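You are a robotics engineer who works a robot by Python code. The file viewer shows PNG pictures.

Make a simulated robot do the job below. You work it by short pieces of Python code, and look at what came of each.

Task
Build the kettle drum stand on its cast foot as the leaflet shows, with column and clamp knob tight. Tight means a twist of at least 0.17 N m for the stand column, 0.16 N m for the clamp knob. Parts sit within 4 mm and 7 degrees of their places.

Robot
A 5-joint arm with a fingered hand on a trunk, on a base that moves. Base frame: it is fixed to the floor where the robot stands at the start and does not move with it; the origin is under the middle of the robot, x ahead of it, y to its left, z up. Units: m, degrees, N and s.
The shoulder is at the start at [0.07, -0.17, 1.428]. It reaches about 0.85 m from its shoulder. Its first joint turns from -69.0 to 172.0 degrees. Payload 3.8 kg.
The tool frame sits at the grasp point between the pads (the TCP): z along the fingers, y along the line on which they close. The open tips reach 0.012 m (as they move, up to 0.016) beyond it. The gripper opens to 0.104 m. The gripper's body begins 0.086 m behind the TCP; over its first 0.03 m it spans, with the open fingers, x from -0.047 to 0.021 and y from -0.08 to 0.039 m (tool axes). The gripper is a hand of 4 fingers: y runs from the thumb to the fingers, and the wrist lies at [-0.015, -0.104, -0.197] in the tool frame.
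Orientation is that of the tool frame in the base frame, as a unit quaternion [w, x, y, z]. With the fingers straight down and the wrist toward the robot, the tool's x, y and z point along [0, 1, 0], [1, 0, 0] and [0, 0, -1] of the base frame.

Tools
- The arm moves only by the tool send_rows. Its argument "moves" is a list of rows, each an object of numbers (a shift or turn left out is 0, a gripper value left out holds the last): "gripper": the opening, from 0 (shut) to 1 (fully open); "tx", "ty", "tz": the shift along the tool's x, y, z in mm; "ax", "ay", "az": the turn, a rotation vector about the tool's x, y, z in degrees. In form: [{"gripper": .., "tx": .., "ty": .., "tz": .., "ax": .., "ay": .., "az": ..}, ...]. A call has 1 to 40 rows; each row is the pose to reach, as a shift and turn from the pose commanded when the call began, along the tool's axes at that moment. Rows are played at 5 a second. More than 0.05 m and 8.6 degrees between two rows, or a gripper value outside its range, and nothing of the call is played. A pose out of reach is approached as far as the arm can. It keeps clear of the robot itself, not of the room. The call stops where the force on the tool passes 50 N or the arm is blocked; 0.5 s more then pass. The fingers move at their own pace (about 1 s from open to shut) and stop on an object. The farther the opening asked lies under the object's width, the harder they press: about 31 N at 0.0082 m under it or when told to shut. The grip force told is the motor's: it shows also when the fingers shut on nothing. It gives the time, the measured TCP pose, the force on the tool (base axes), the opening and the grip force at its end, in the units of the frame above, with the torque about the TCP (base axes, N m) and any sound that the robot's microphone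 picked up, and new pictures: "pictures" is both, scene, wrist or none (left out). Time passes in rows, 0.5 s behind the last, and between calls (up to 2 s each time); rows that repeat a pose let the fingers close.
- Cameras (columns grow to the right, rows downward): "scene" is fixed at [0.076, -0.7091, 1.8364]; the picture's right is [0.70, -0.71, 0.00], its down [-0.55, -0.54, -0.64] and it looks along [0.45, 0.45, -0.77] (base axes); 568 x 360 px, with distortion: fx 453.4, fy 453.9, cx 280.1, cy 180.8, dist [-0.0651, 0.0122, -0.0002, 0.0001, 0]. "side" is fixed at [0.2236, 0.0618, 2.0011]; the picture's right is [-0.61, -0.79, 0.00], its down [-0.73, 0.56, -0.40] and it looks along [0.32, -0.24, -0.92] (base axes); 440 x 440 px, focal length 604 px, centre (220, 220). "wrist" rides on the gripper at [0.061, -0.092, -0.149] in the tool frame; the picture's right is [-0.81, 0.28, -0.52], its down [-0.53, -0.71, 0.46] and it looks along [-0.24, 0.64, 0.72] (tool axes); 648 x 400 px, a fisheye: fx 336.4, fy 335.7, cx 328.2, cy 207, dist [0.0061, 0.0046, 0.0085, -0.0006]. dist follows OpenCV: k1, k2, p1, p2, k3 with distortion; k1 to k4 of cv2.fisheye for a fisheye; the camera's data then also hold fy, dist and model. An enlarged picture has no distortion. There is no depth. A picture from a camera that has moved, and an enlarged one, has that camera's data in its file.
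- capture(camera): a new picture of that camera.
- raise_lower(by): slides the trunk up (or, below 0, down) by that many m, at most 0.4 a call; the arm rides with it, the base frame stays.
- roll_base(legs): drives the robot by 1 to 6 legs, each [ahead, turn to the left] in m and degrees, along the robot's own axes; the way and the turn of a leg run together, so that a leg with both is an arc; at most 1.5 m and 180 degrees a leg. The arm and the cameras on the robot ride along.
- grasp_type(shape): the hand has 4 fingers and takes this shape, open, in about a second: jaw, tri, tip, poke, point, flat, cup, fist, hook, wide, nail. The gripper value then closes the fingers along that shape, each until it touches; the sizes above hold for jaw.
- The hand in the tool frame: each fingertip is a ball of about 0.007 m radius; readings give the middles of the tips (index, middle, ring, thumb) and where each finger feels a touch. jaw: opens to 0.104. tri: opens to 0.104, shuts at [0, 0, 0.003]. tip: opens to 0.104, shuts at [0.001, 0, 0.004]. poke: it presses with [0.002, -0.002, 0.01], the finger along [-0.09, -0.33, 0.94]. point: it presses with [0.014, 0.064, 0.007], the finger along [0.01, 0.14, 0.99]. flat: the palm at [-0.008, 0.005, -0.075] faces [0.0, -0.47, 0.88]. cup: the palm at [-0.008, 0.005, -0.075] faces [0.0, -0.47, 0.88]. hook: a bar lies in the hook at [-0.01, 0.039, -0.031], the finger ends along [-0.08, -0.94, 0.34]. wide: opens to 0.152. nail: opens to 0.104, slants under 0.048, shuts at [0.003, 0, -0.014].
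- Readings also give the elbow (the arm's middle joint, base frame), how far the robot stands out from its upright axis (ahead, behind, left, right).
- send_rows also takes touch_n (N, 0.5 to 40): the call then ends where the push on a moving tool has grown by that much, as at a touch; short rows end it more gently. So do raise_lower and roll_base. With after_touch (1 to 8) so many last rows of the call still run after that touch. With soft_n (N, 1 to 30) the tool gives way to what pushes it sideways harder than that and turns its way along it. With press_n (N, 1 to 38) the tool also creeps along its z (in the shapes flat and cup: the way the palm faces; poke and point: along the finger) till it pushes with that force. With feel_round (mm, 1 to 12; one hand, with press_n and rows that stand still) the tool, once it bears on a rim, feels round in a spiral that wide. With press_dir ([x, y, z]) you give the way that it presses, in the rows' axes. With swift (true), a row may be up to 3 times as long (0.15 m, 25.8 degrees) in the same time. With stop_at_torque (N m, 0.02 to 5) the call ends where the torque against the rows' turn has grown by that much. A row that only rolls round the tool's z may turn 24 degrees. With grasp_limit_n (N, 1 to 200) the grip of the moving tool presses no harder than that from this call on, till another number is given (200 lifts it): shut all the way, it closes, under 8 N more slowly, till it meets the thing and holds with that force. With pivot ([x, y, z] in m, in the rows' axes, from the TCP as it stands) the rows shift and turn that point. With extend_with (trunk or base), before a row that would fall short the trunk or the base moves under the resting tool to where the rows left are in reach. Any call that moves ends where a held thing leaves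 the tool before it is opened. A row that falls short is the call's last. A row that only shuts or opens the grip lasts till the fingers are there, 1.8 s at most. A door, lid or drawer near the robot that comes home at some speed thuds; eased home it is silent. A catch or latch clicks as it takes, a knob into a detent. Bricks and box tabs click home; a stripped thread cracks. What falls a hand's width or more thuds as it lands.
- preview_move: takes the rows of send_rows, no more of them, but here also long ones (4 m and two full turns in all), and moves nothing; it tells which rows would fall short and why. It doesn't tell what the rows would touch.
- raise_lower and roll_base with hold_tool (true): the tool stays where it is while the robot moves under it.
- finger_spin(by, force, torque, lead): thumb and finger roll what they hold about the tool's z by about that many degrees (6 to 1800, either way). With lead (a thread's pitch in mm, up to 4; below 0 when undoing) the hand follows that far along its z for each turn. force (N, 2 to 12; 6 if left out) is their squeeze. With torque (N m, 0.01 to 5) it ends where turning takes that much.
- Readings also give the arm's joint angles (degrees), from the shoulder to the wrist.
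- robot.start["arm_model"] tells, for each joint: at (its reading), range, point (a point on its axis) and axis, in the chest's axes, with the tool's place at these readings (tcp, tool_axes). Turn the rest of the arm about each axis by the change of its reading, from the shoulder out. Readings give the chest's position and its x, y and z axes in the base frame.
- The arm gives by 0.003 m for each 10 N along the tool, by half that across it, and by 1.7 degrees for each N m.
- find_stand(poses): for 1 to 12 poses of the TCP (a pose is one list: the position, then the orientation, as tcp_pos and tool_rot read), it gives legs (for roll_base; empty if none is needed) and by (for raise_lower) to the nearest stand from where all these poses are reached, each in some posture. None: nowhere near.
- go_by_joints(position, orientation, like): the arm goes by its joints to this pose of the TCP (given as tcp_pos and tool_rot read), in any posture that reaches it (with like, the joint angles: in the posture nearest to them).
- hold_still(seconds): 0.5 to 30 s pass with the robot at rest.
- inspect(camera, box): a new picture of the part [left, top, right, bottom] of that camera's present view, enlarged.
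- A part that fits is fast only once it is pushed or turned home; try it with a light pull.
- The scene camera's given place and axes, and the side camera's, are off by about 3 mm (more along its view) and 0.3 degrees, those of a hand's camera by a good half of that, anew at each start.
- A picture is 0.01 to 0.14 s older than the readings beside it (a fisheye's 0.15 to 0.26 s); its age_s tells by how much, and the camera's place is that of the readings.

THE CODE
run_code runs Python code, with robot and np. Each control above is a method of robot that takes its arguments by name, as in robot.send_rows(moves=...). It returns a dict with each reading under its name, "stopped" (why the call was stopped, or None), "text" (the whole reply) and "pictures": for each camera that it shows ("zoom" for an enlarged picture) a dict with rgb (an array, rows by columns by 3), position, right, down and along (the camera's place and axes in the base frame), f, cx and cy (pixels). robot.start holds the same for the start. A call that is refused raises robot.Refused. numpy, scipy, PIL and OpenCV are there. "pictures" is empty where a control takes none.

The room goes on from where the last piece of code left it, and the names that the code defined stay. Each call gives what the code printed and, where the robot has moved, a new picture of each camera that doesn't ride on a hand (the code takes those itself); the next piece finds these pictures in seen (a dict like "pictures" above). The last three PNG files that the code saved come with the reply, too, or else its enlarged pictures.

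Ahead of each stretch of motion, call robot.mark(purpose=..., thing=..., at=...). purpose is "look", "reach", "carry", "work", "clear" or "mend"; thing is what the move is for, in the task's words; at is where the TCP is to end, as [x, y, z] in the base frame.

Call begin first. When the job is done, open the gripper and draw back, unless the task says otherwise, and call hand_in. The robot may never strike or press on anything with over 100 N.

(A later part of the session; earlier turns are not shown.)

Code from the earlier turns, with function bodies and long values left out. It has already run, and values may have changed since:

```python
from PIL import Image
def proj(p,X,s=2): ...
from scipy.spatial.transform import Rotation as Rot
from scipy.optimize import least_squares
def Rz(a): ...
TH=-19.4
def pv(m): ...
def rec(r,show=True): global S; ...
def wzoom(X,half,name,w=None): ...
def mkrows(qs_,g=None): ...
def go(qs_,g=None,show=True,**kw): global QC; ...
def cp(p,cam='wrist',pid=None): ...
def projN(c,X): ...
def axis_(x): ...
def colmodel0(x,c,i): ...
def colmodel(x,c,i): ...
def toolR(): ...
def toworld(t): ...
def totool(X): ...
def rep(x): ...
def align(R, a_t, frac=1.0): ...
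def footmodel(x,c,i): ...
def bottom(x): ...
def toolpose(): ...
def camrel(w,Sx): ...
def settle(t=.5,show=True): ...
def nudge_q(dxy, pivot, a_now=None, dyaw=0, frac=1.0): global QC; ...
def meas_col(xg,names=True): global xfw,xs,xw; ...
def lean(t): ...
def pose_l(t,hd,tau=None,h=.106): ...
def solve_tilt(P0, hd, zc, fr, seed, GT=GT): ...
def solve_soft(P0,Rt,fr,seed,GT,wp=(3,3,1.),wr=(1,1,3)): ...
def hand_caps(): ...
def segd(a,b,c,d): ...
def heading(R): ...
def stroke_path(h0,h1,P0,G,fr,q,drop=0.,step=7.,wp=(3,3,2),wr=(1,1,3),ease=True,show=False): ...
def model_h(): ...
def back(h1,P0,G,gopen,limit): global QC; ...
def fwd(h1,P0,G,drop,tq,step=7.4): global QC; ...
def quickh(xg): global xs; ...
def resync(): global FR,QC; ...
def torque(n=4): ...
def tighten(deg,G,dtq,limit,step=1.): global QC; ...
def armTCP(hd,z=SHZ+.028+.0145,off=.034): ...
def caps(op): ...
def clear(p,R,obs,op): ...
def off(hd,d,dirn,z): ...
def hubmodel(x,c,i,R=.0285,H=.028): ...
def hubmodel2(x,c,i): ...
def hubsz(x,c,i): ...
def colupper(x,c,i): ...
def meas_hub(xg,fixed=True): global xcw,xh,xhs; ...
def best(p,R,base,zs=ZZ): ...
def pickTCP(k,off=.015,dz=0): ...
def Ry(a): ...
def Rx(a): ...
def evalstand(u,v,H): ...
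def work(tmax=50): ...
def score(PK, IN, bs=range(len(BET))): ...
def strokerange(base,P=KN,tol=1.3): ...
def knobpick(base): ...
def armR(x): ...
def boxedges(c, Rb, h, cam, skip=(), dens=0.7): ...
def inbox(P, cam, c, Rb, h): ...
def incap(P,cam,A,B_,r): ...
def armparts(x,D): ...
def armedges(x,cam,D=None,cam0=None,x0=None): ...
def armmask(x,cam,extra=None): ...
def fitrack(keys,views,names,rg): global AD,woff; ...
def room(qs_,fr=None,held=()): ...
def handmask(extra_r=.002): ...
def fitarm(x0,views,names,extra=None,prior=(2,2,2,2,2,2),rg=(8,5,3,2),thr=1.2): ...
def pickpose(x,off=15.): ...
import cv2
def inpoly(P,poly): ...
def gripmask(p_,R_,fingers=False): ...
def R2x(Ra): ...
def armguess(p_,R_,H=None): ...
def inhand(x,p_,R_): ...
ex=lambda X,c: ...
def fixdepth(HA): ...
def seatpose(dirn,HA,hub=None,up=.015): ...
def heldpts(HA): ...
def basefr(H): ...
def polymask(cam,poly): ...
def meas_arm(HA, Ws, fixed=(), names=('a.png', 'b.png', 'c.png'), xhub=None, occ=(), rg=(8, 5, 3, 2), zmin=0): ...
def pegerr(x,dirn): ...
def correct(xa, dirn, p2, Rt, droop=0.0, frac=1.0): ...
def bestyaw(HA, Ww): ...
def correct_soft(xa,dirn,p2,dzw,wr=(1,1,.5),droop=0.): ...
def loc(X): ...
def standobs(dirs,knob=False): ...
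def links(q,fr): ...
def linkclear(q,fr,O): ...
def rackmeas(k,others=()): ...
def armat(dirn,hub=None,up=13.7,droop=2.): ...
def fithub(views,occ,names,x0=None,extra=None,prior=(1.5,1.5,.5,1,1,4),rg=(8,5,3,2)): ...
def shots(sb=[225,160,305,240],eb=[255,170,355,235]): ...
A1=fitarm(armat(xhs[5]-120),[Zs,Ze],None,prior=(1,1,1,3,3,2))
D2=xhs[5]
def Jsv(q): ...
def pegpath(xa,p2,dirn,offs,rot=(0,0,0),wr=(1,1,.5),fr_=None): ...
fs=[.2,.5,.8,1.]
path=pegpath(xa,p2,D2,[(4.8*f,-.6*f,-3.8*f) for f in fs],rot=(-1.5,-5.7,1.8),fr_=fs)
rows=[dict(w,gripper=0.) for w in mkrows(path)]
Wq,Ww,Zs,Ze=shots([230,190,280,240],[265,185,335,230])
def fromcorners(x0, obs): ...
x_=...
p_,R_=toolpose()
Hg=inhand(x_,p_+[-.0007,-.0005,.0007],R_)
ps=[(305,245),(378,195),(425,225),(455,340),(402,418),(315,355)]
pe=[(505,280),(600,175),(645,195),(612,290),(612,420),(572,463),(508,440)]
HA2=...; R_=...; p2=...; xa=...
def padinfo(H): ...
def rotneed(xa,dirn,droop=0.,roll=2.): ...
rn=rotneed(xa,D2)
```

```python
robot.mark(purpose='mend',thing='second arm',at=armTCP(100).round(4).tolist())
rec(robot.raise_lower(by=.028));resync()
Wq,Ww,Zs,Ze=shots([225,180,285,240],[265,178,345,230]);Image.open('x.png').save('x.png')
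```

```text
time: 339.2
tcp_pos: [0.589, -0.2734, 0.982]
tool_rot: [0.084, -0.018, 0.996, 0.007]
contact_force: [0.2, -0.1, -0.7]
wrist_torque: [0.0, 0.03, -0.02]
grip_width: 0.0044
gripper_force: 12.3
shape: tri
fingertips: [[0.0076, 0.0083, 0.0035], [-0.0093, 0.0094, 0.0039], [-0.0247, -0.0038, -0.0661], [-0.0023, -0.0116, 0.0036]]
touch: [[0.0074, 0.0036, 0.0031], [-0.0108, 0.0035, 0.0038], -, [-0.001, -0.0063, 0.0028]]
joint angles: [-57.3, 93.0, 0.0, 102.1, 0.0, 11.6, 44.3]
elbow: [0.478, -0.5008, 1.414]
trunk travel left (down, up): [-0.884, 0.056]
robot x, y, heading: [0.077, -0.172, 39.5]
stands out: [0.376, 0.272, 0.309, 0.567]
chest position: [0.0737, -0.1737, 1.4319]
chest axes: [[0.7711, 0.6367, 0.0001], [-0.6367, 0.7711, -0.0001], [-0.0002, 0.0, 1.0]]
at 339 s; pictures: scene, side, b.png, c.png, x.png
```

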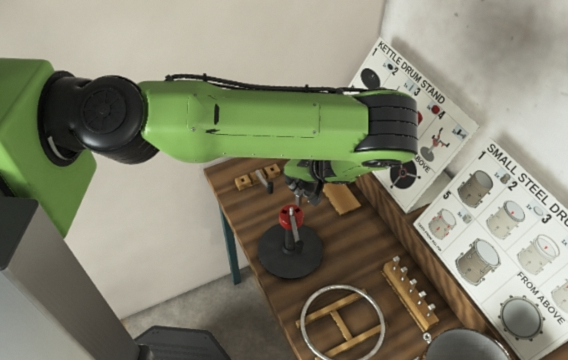

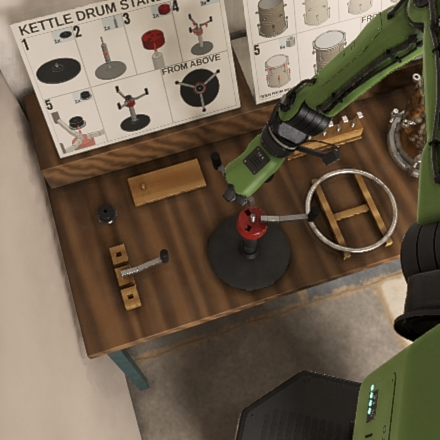

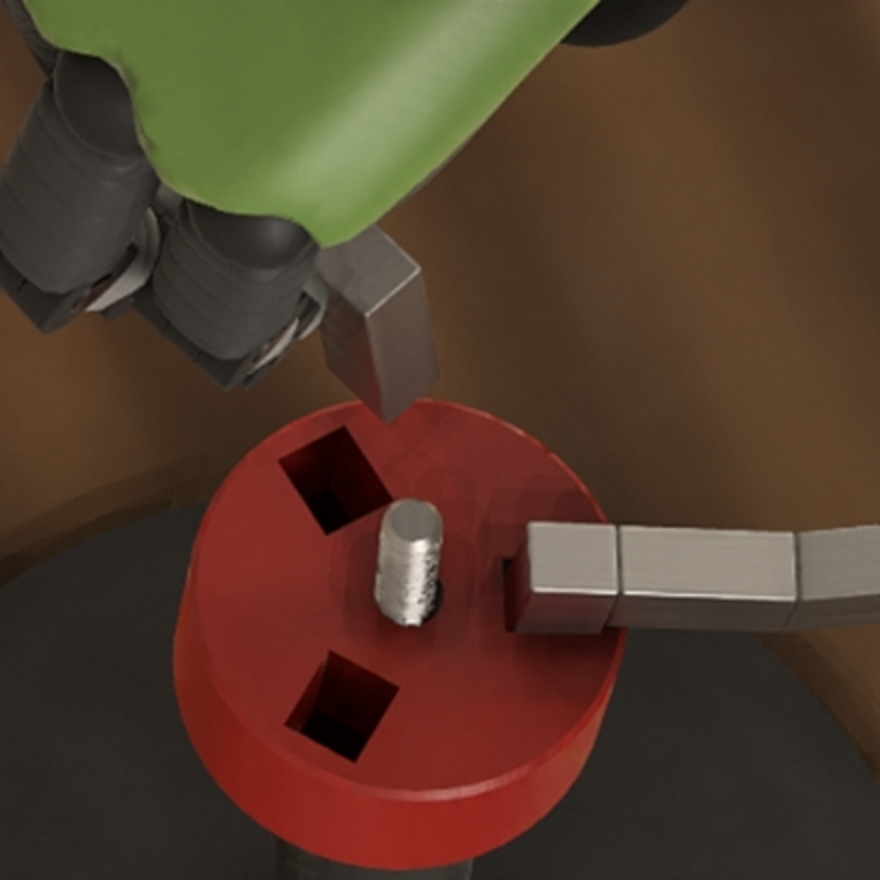

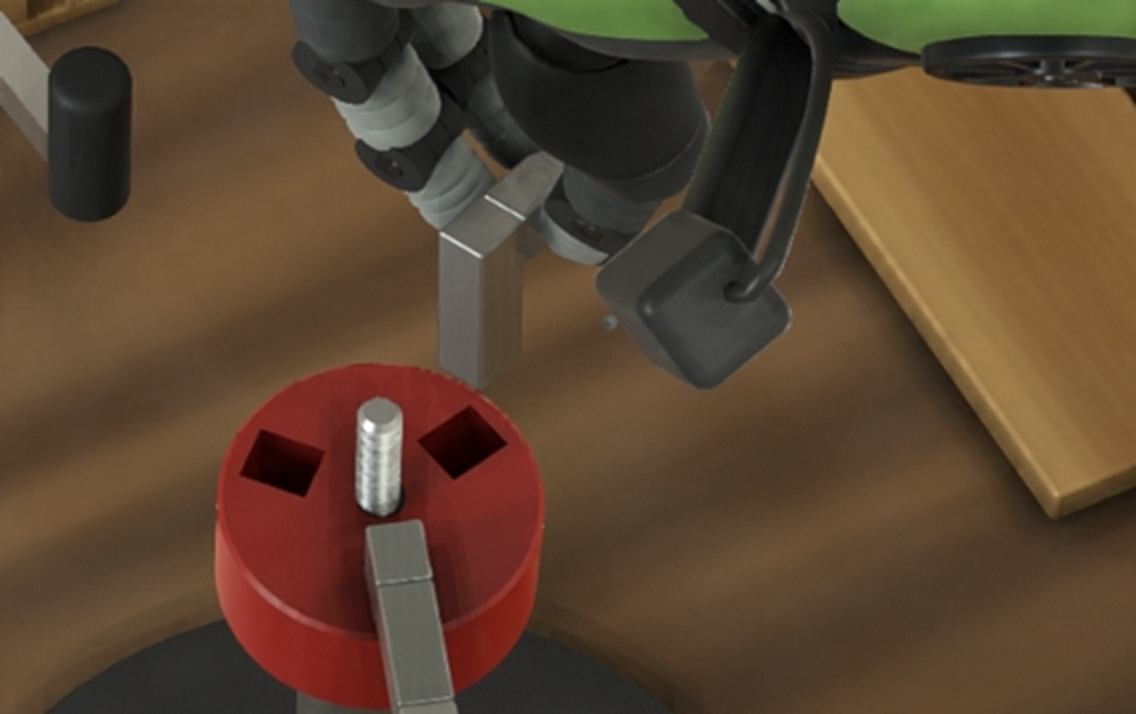

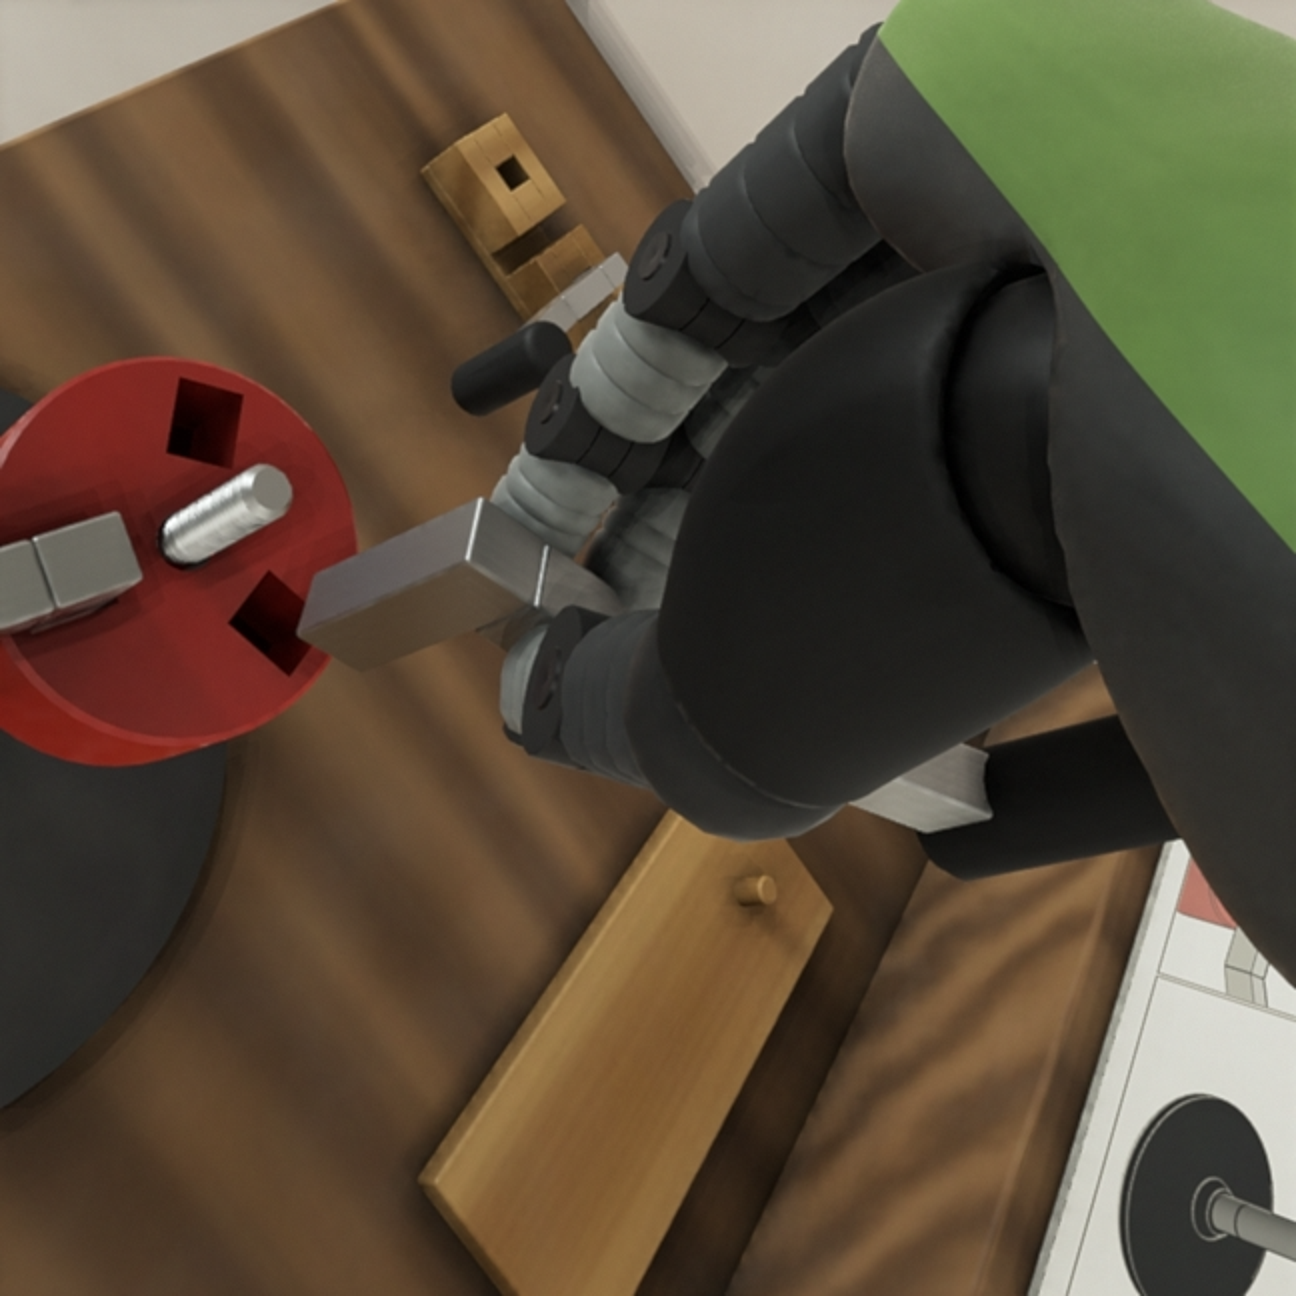

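```python
def pegpoly(cam,x,m=9):
    C=np.array([[a,b,c] for a in(-6,6) for b in(-5,5) for c in(0,-33)])/1000@armR(x).T+x[:3]/1000
    h=cv2.convexHull((projN(cam,C)*2).astype(np.float32))[:,0,:];c=h.mean(0);return [tuple(p+(p-c)/np.linalg.norm(p-c)*m) for p in h]
x_=fromcorners(xa,[(Zs,(365,317),(-6,5,0)),(Zs,(420,268),(-6,-5,0)),(Zs,(388,424),(-6,5,-33)),(Ze,(439,233),(-6,5,0)),(Ze,(481,258),(-6,-5,0)),(Ze,(481,391),(-6,-5,-33)),(Ze,(524,220),(6,-5,0)),(Ze,(484,196),(6,5,0))])
p_,R_=toolpose();Hg=inhand(x_,p_+[-.0005,-.0005,.0007],R_)
xa,HA2,p2,R_,xw=meas_arm(bestyaw(Hg,Ww),[Wq,Ww],[(Zs,pegpoly(Zs,x_)),(Ze,pegpoly(Ze,x_))],names=('a.png','x.png','b.png','c.png'),occ=[A1],rg=(14,10,6,4,3,2));b_,S_=pegerr(xa,D2)
padinfo(HA2)
rn=rotneed(xa,D2);print(rn);o=Rz(TH+D2).T@(S_-b_)*1000
for g in(12,8,4,0): print(g,end=' ');pegpath(xa,p2,D2,[o+[0,0,g]],rot=rn)
```

```text
corner fit [ 575.9 -276.4  982.8   22.5    5.2   -6.1] 2.8
yaw start -5.600000000000001
fit [ 555.15 -271.33  919.57   -1.53   -3.3     5.93] sd [0.05 0.08 0.17 0.16 0.17 0.17] inliers 56 of 77
wrist offset [ 1.1455 -1.2104 -1.8496] socket heading 5.93045139650276
fit [ 577.74 -277.04  980.69   27.09    6.68   -6.97] sd [0.02 0.02 0.04 0.04 0.06 0.08] inliers 209 of 279
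fit [ 577.75 -277.02  980.7    27.08    6.56   -7.01] sd [0.02 0.02 0.04 0.04 0.07 0.07] inliers 208 of 282
in hand [10.4899 -1.0985 -2.2815] [ 7.2529 16.0061 -6.4764]
peg end - socket (radial, tangential, up) mm [ 0.1326 -6.6966 30.4402] yaw 14.61 droop 6.56 roll -7.01
finger balls in the arm frame (along, across, up): [[5.3, 9.5, -3.4], [21.6, 8.5, 0.9], [12.9, -11.4, -3.7]]
[  9.7868  -5.3649 -15.0784]
12 last: pos err [ 0.    0.   -0.03] rot err [-0.77  1.49  3.91] q [-50.5  75.2 101.9   8.3  37.2]
8 last: pos err [ 0.    0.   -0.02] rot err [-0.49  0.82  2.13] q [-49.8  73.1 102.2   6.6  36.2]
4 last: pos err [ 0.  0. -0.] rot err [-0.13  0.2   0.52] q [-49.1  71.  102.4   5.4  35.1]
0 last: pos err [-0.   -0.    0.01] rot err [ 0.26 -0.37 -0.95] q [-48.4  68.9 102.3   4.3  34. ]
at 339 s; pictures: x.png, b.png, c.png
```

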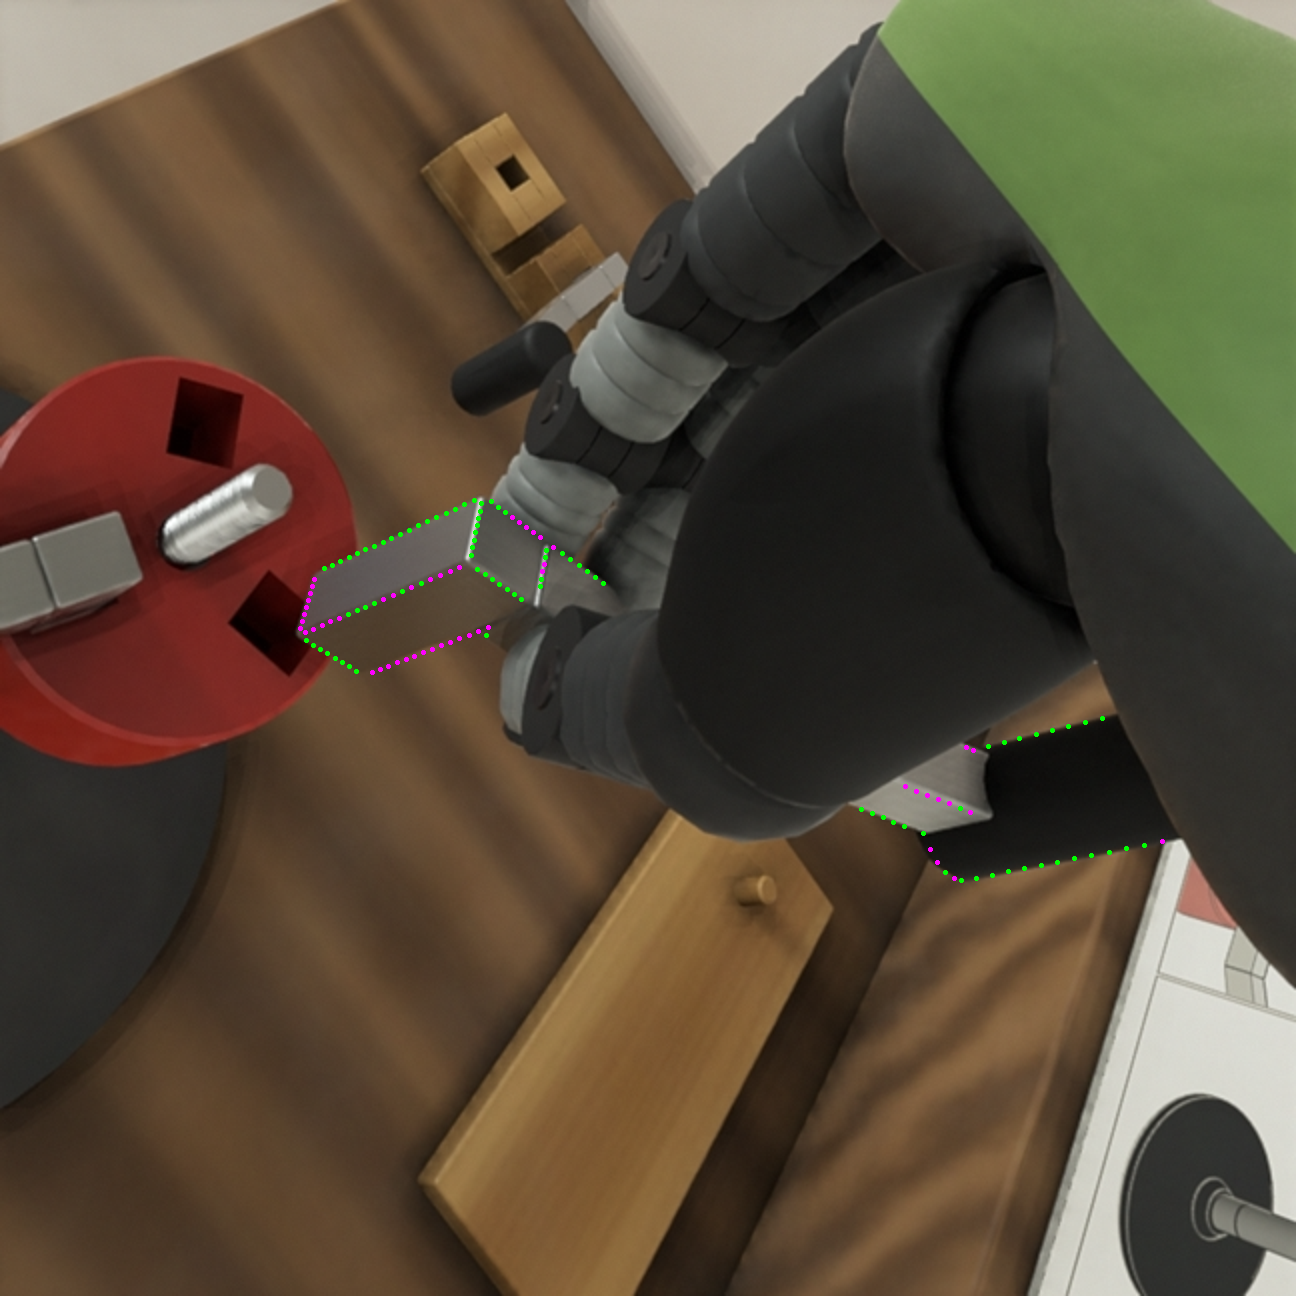

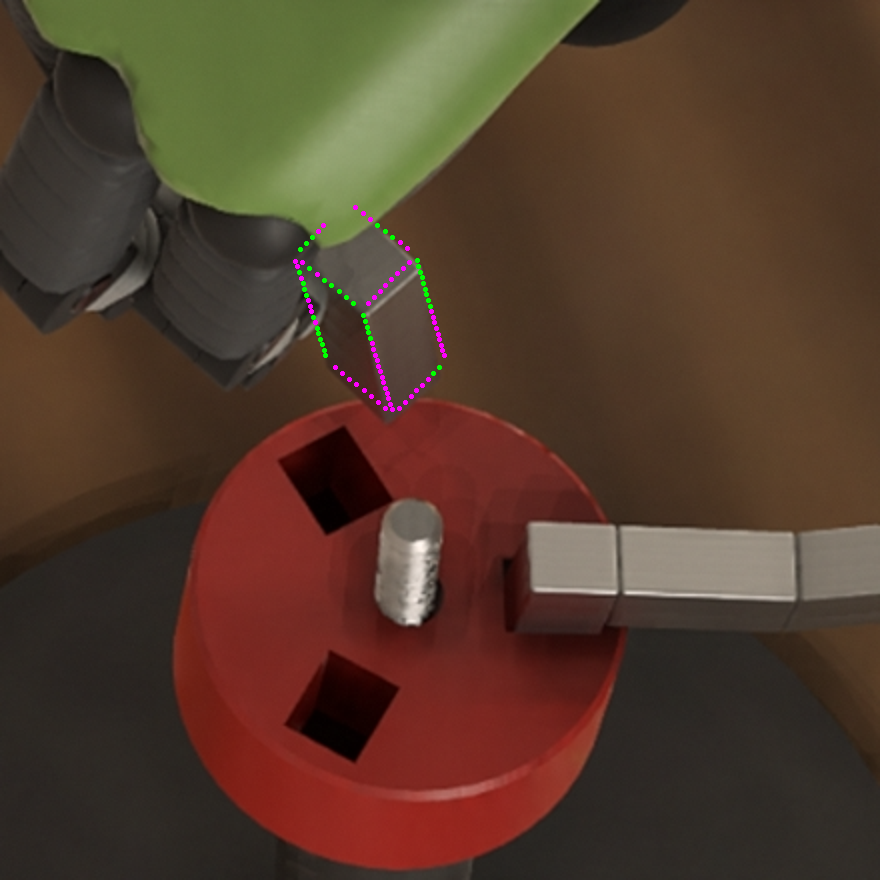

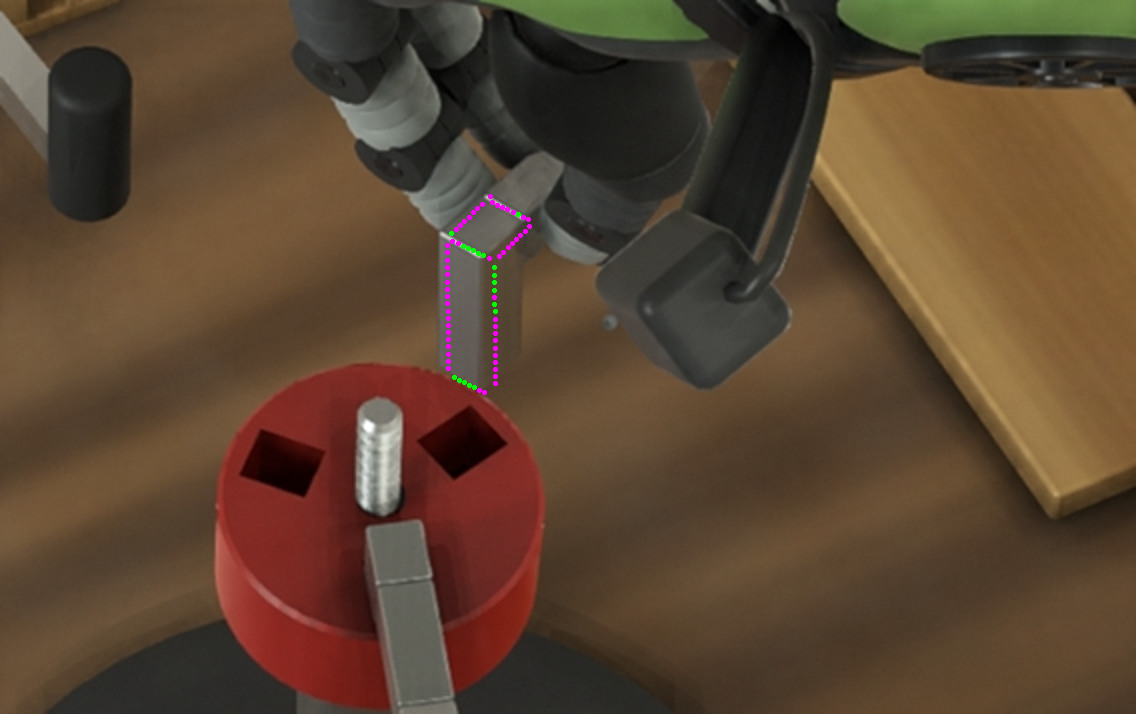

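```python
def fing(): print(S['time'],S['grip_width'],S['gripper_force'],[np.round(np.array(S['fingertips'][i])*1000,1).tolist() for i in(0,1,3)])
settle(.5,False);fing();Wa=cp(wzoom(p_+R_@[-.015,0,.01],130,'a.png'))
settle(.5,False);fing();resync()
Wq,Ww,Zs,Ze=shots([225,180,285,240],[265,178,345,230])
a=Image.fromarray(Wa['rgb']);b=Image.fromarray(Ww['rgb']);im=Image.new('RGB',(a.width*2,a.height));im.paste(a,(0,0));im.paste(b,(a.width,0));im.save('x.png')
```

```text
339.7 0.0044 12.2 [[7.6, 8.3, 3.5], [-9.3, 9.4, 3.9], [-2.3, -11.6, 3.6]]
340.2 0.0044 11.7 [[7.6, 8.3, 3.5], [-8.5, 8.0, 3.6], [0.3, -12.2, 3.3]]
at 340 s; pictures: scene, side, b.png, c.png, x.png
```

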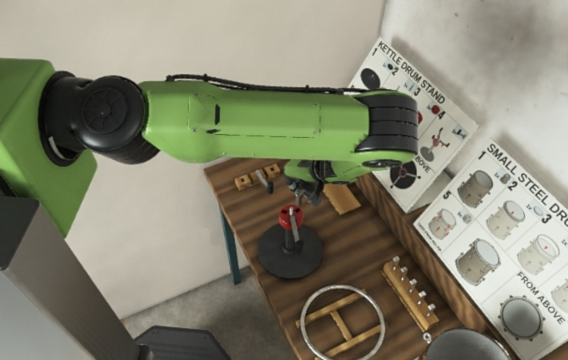

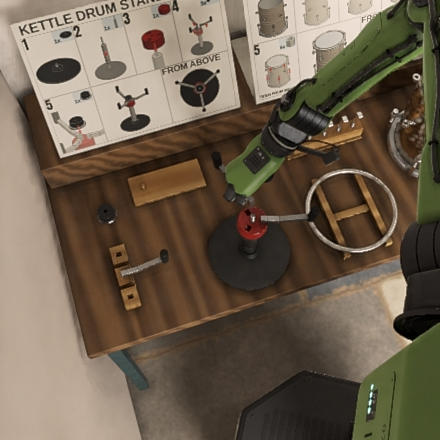

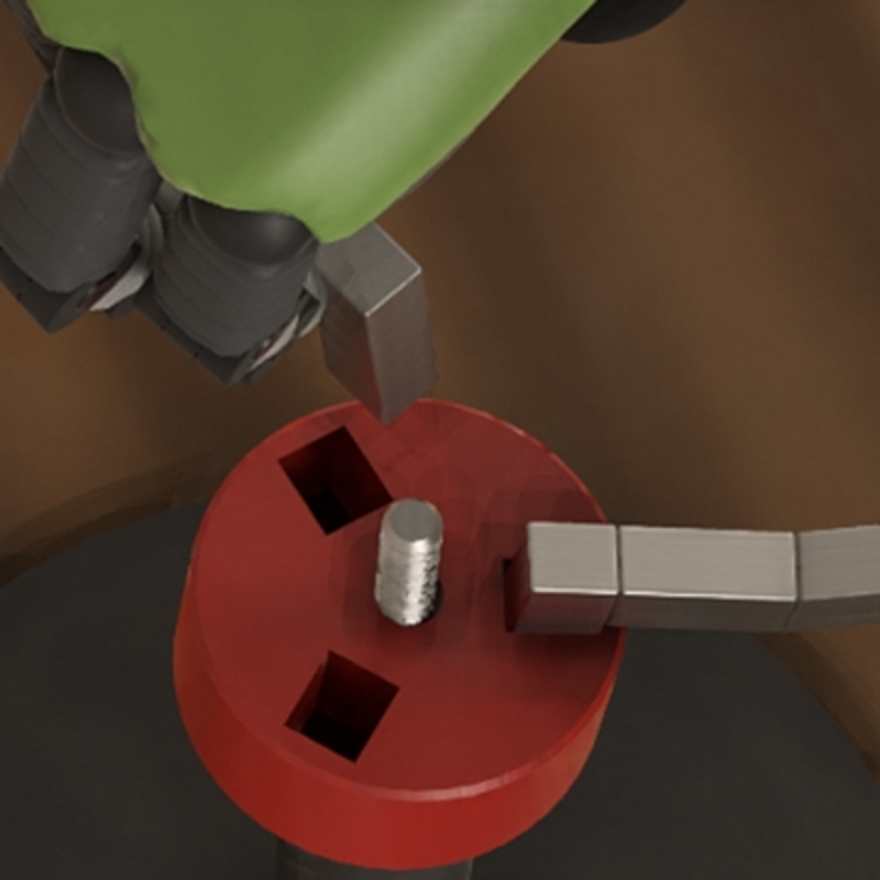

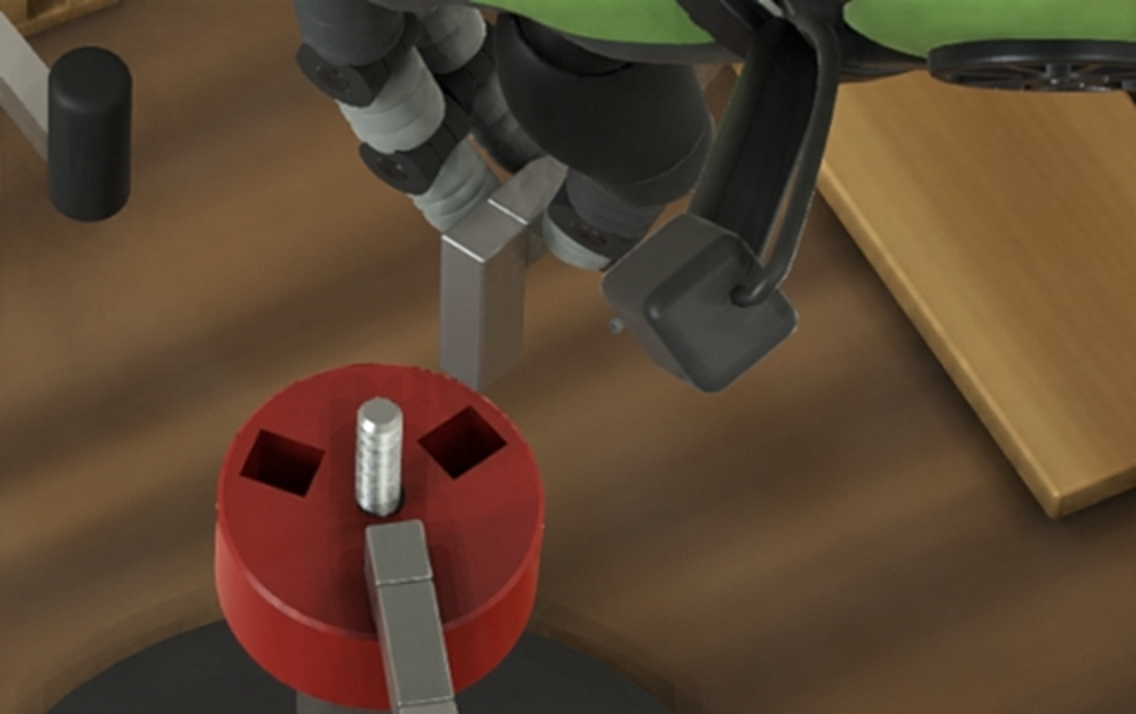

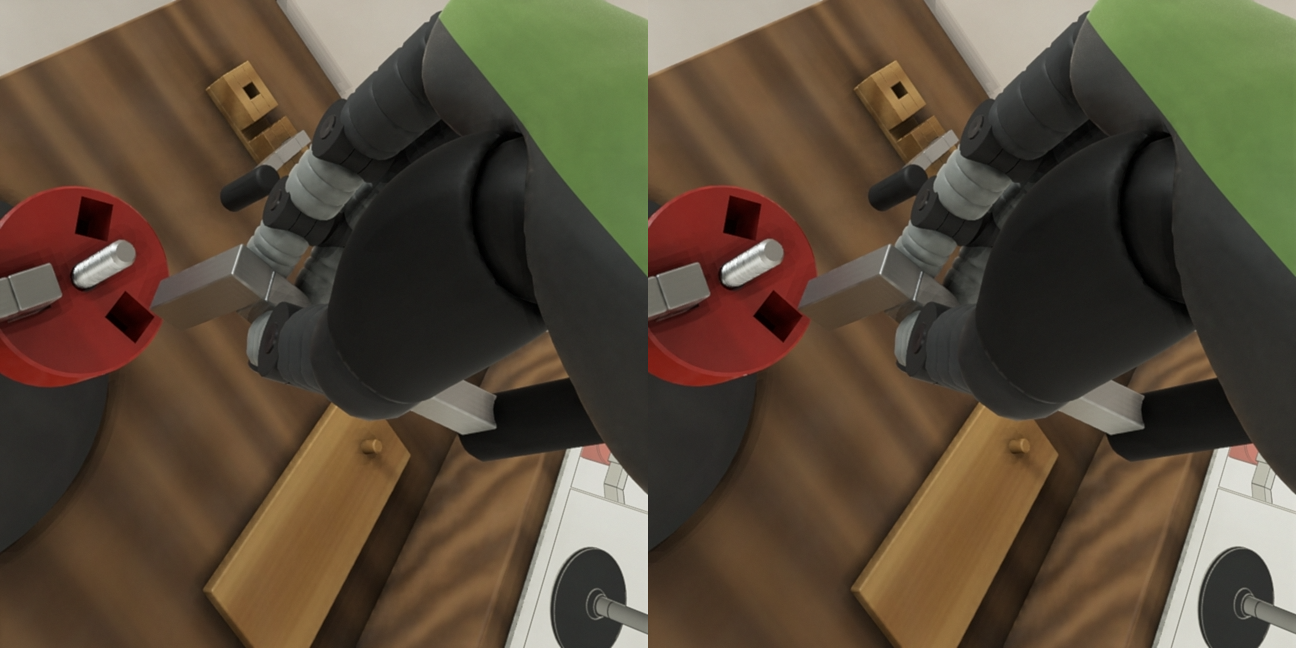

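```python
def automeas(x_,dirn,occ,names=('a.png','x.png','b.png','c.png'),rg=(10,6,4,3,2)):
    global xa,HA2,p2,R_,b_,S_
    p_,R_=toolpose();Hg=inhand(x_,p_+[-.0005,-.0005,.0007],R_);hm=handmask(.0005)
    class PM:pass
    def vis(cam): 
        poly=pegpoly(cam,x_,14);return poly
    xa,HA2,p2,R_,xw=meas_arm(bestyaw(Hg,Ww),[Wq,Ww],[(Zs,vis(Zs)),(Ze,vis(Ze))],names=names,occ=occ,rg=rg);b_,S_=pegerr(xa,dirn);padinfo(HA2)
    return Rz(TH+dirn).T@(S_-b_)*1000
x_=fromcorners(xa,[(Zs,(366,316),(-6,5,0)),(Zs,(421,268),(-6,-5,0)),(Zs,(388,424),(-6,5,-33)),(Ze,(441,236),(-6,5,0)),(Ze,(484,262),(-6,-5,0)),(Ze,(482,394),(-6,-5,-33)),(Ze,(528,224),(6,-5,0)),(Ze,(488,199),(6,5,0))])
o=automeas(x_,D2,[A1])
rn=rotneed(xa,D2);print(rn)
for g in(12,8,4,0): print(g,end=' ');pegpath(xa,p2,D2,[o+[0,0,g]],rot=rn)
```

```text
corner fit [ 576.2 -276.9  982.    21.7    5.2   -5.8] 3.1
yaw start -2.4500000000000046
fit [ 555.62 -270.29  917.95   -1.61   -2.93   12.41] sd [0.03 0.06 0.09 0.11 0.11 0.1 ] inliers 176 of 180
wrist offset [ 0.6705 -2.2452 -0.2306] socket heading 12.4087432968438
fit [ 576.86 -276.98  981.76   22.86    6.02   -4.99] sd [0.02 0.02 0.04 0.04 0.06 0.08] inliers 247 of 336
fit [ 576.9  -276.93  981.73   22.91    6.09   -4.84] sd [0.02 0.02 0.03 0.04 0.06 0.07] inliers 282 of 389
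in hand [11.2317 -0.7465 -3.1756] [ 5.3504 15.6884 -2.0455]
peg end - socket (radial, tangential, up) mm [-1.0416 -5.2394 31.3141] yaw 10.43 droop 6.09 roll -4.84
finger balls in the arm frame (along, across, up): [[5.5, 9.4, -4.5], [21.0, 8.3, -0.4], [12.0, -11.4, -4.4]]
[  7.3644  -5.4403 -10.7732]
12 last: pos err [ 0.  0. -0.] rot err [-0.05  0.07  0.17] q [-50.9  75.7 103.2   5.5  35.7]
8 last: pos err [-0.   -0.    0.01] rot err [ 0.47 -0.63 -1.53] q [-50.1  73.4 103.4   4.2  34.5]
4 last: pos err [-0.   -0.    0.02] rot err [ 0.99 -1.26 -3.08] q [-49.3  71.1 103.4   3.2  33.3]
0 last: pos err [-0.   -0.01  0.03] rot err [ 1.48 -1.83 -4.51] q [-48.5  68.9 103.3   2.3  32.1]
at 340 s; pictures: x.png, b.png, c.png
```

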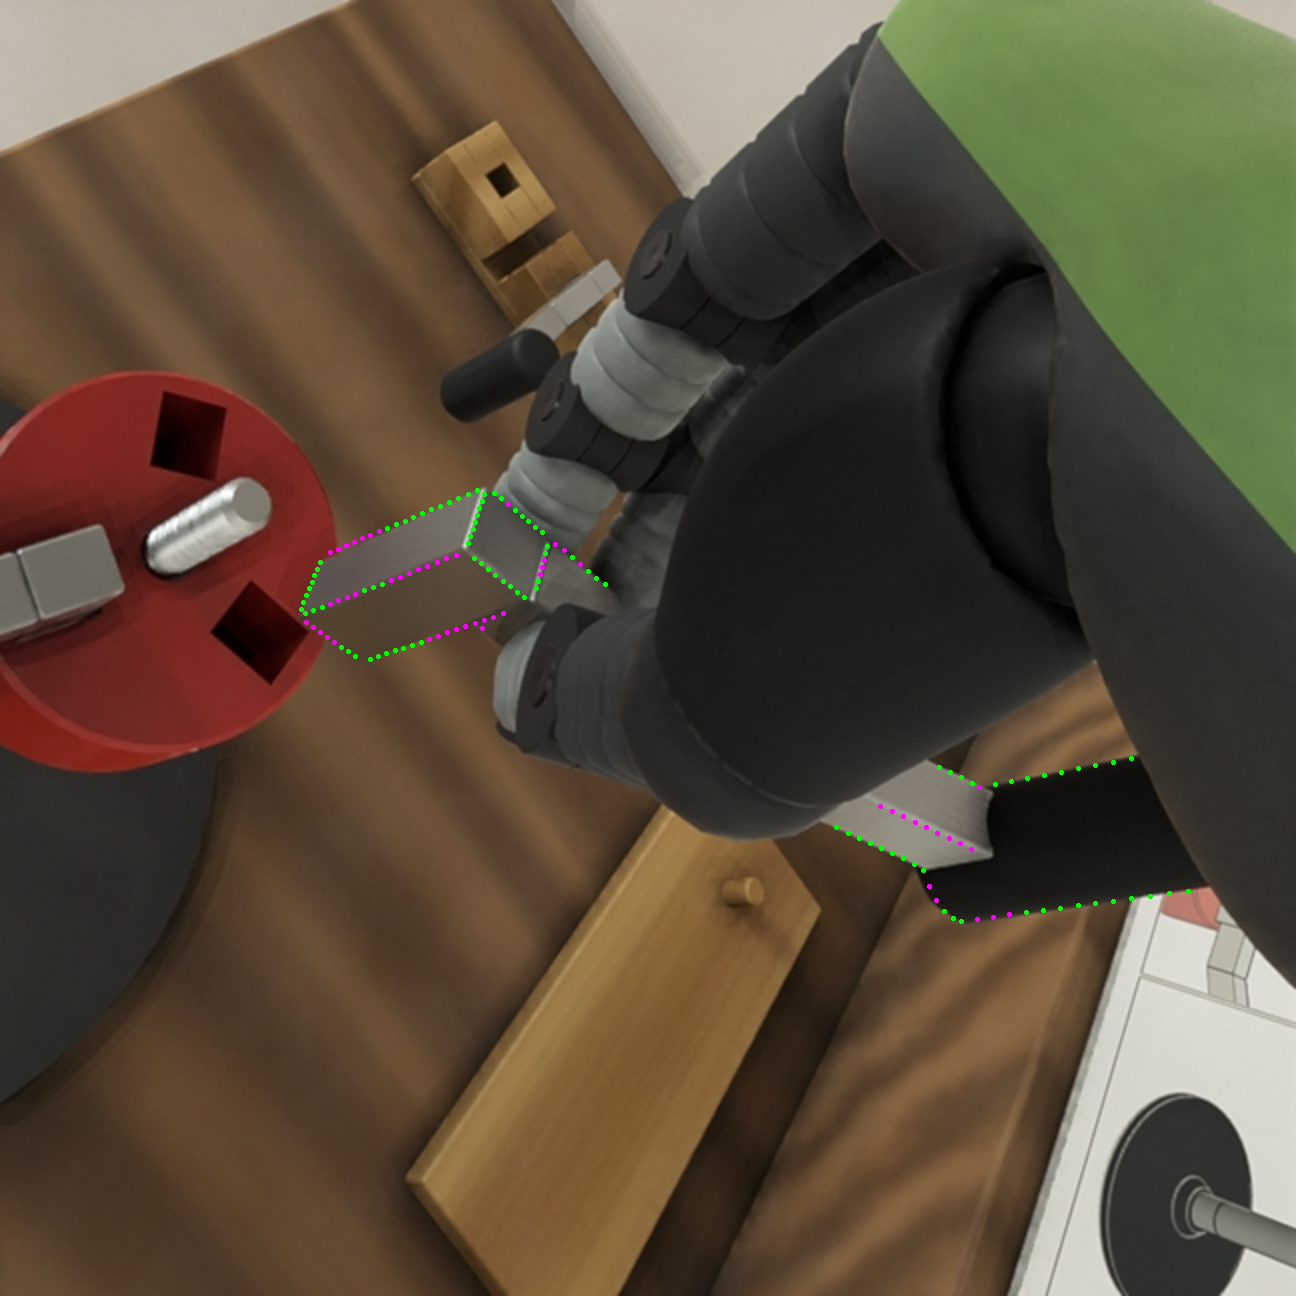

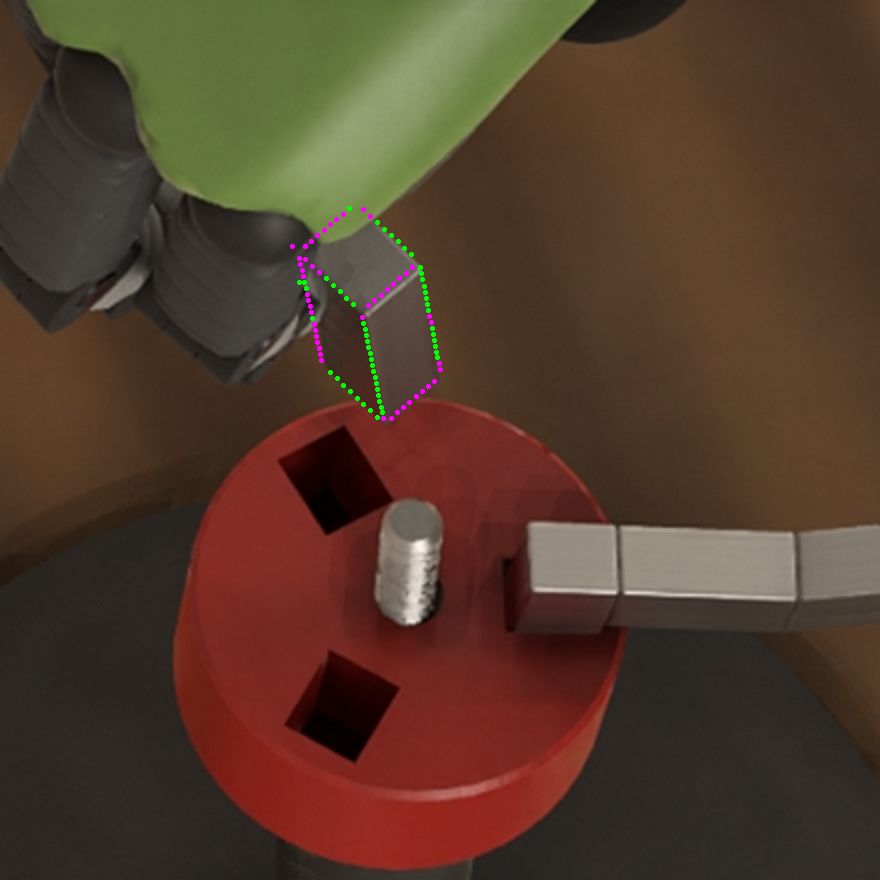

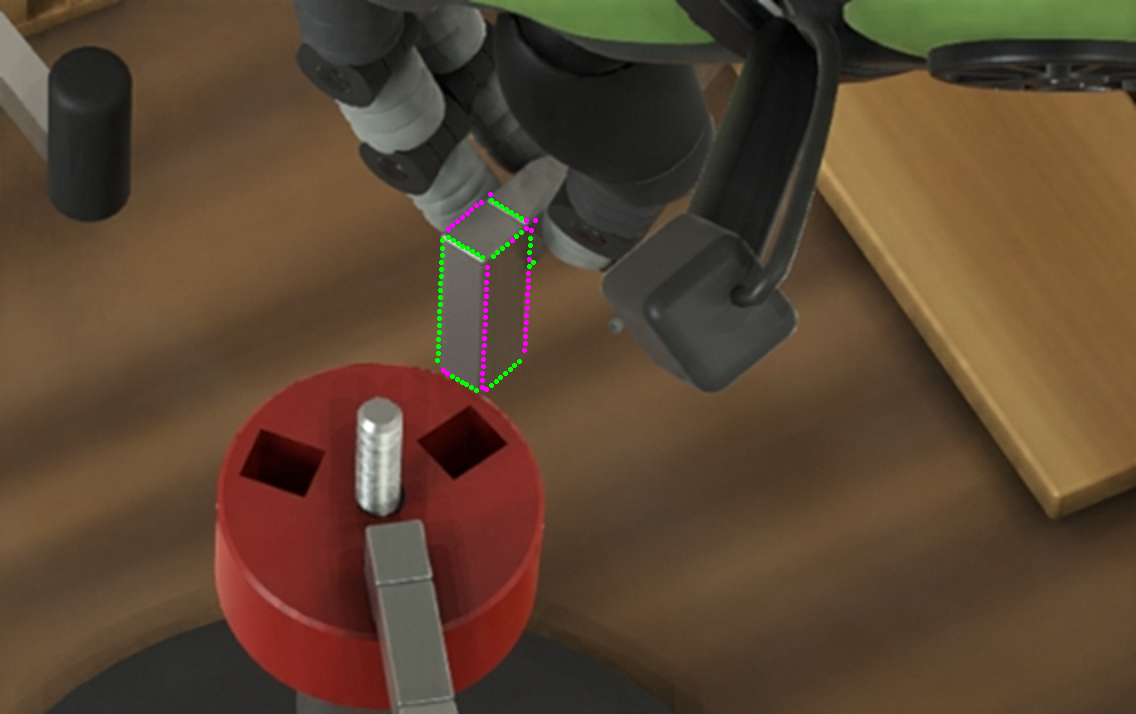

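```python
fs=[.1,.28,.5,.72,.9,1.]
path=pegpath(xa,p2,D2,[(o+[0,0,11.5])*f for f in fs],rot=rn,fr_=fs)
go(path,show=False);fing();assert 'out of reach' not in S['text']
rec(robot.raise_lower(by=-.007),False);fing();settle(.5,False);fing();resync();print(S['tcp_pos'],S['mean force'])
Wq,Ww,Zs,Ze=shots([230,190,280,240],[265,185,335,230]);Image.open('x.png').save('x.png')
```

```text
last: pos err [-0. -0.  0.] rot err [ 0.01 -0.02 -0.05] q [-50.8  75.4 103.3   5.3  35.6]
341.8 0.0044 11.9 [[8.0, 8.7, 4.7], [-8.4, 8.1, 4.0], [0.3, -12.2, 3.3]]
342.4 0.0044 11.8 [[8.0, 8.7, 4.7], [-8.4, 8.1, 4.0], [0.3, -12.2, 3.3]]
342.9 0.0044 11.6 [[8.0, 8.7, 4.7], [-8.4, 8.1, 4.0], [0.3, -12.2, 3.3]]
[0.587, -0.275, 0.9557] [0.06, -0.07, -0.33]
at 343 s; pictures: scene, side, b.png, c.png, x.png
```

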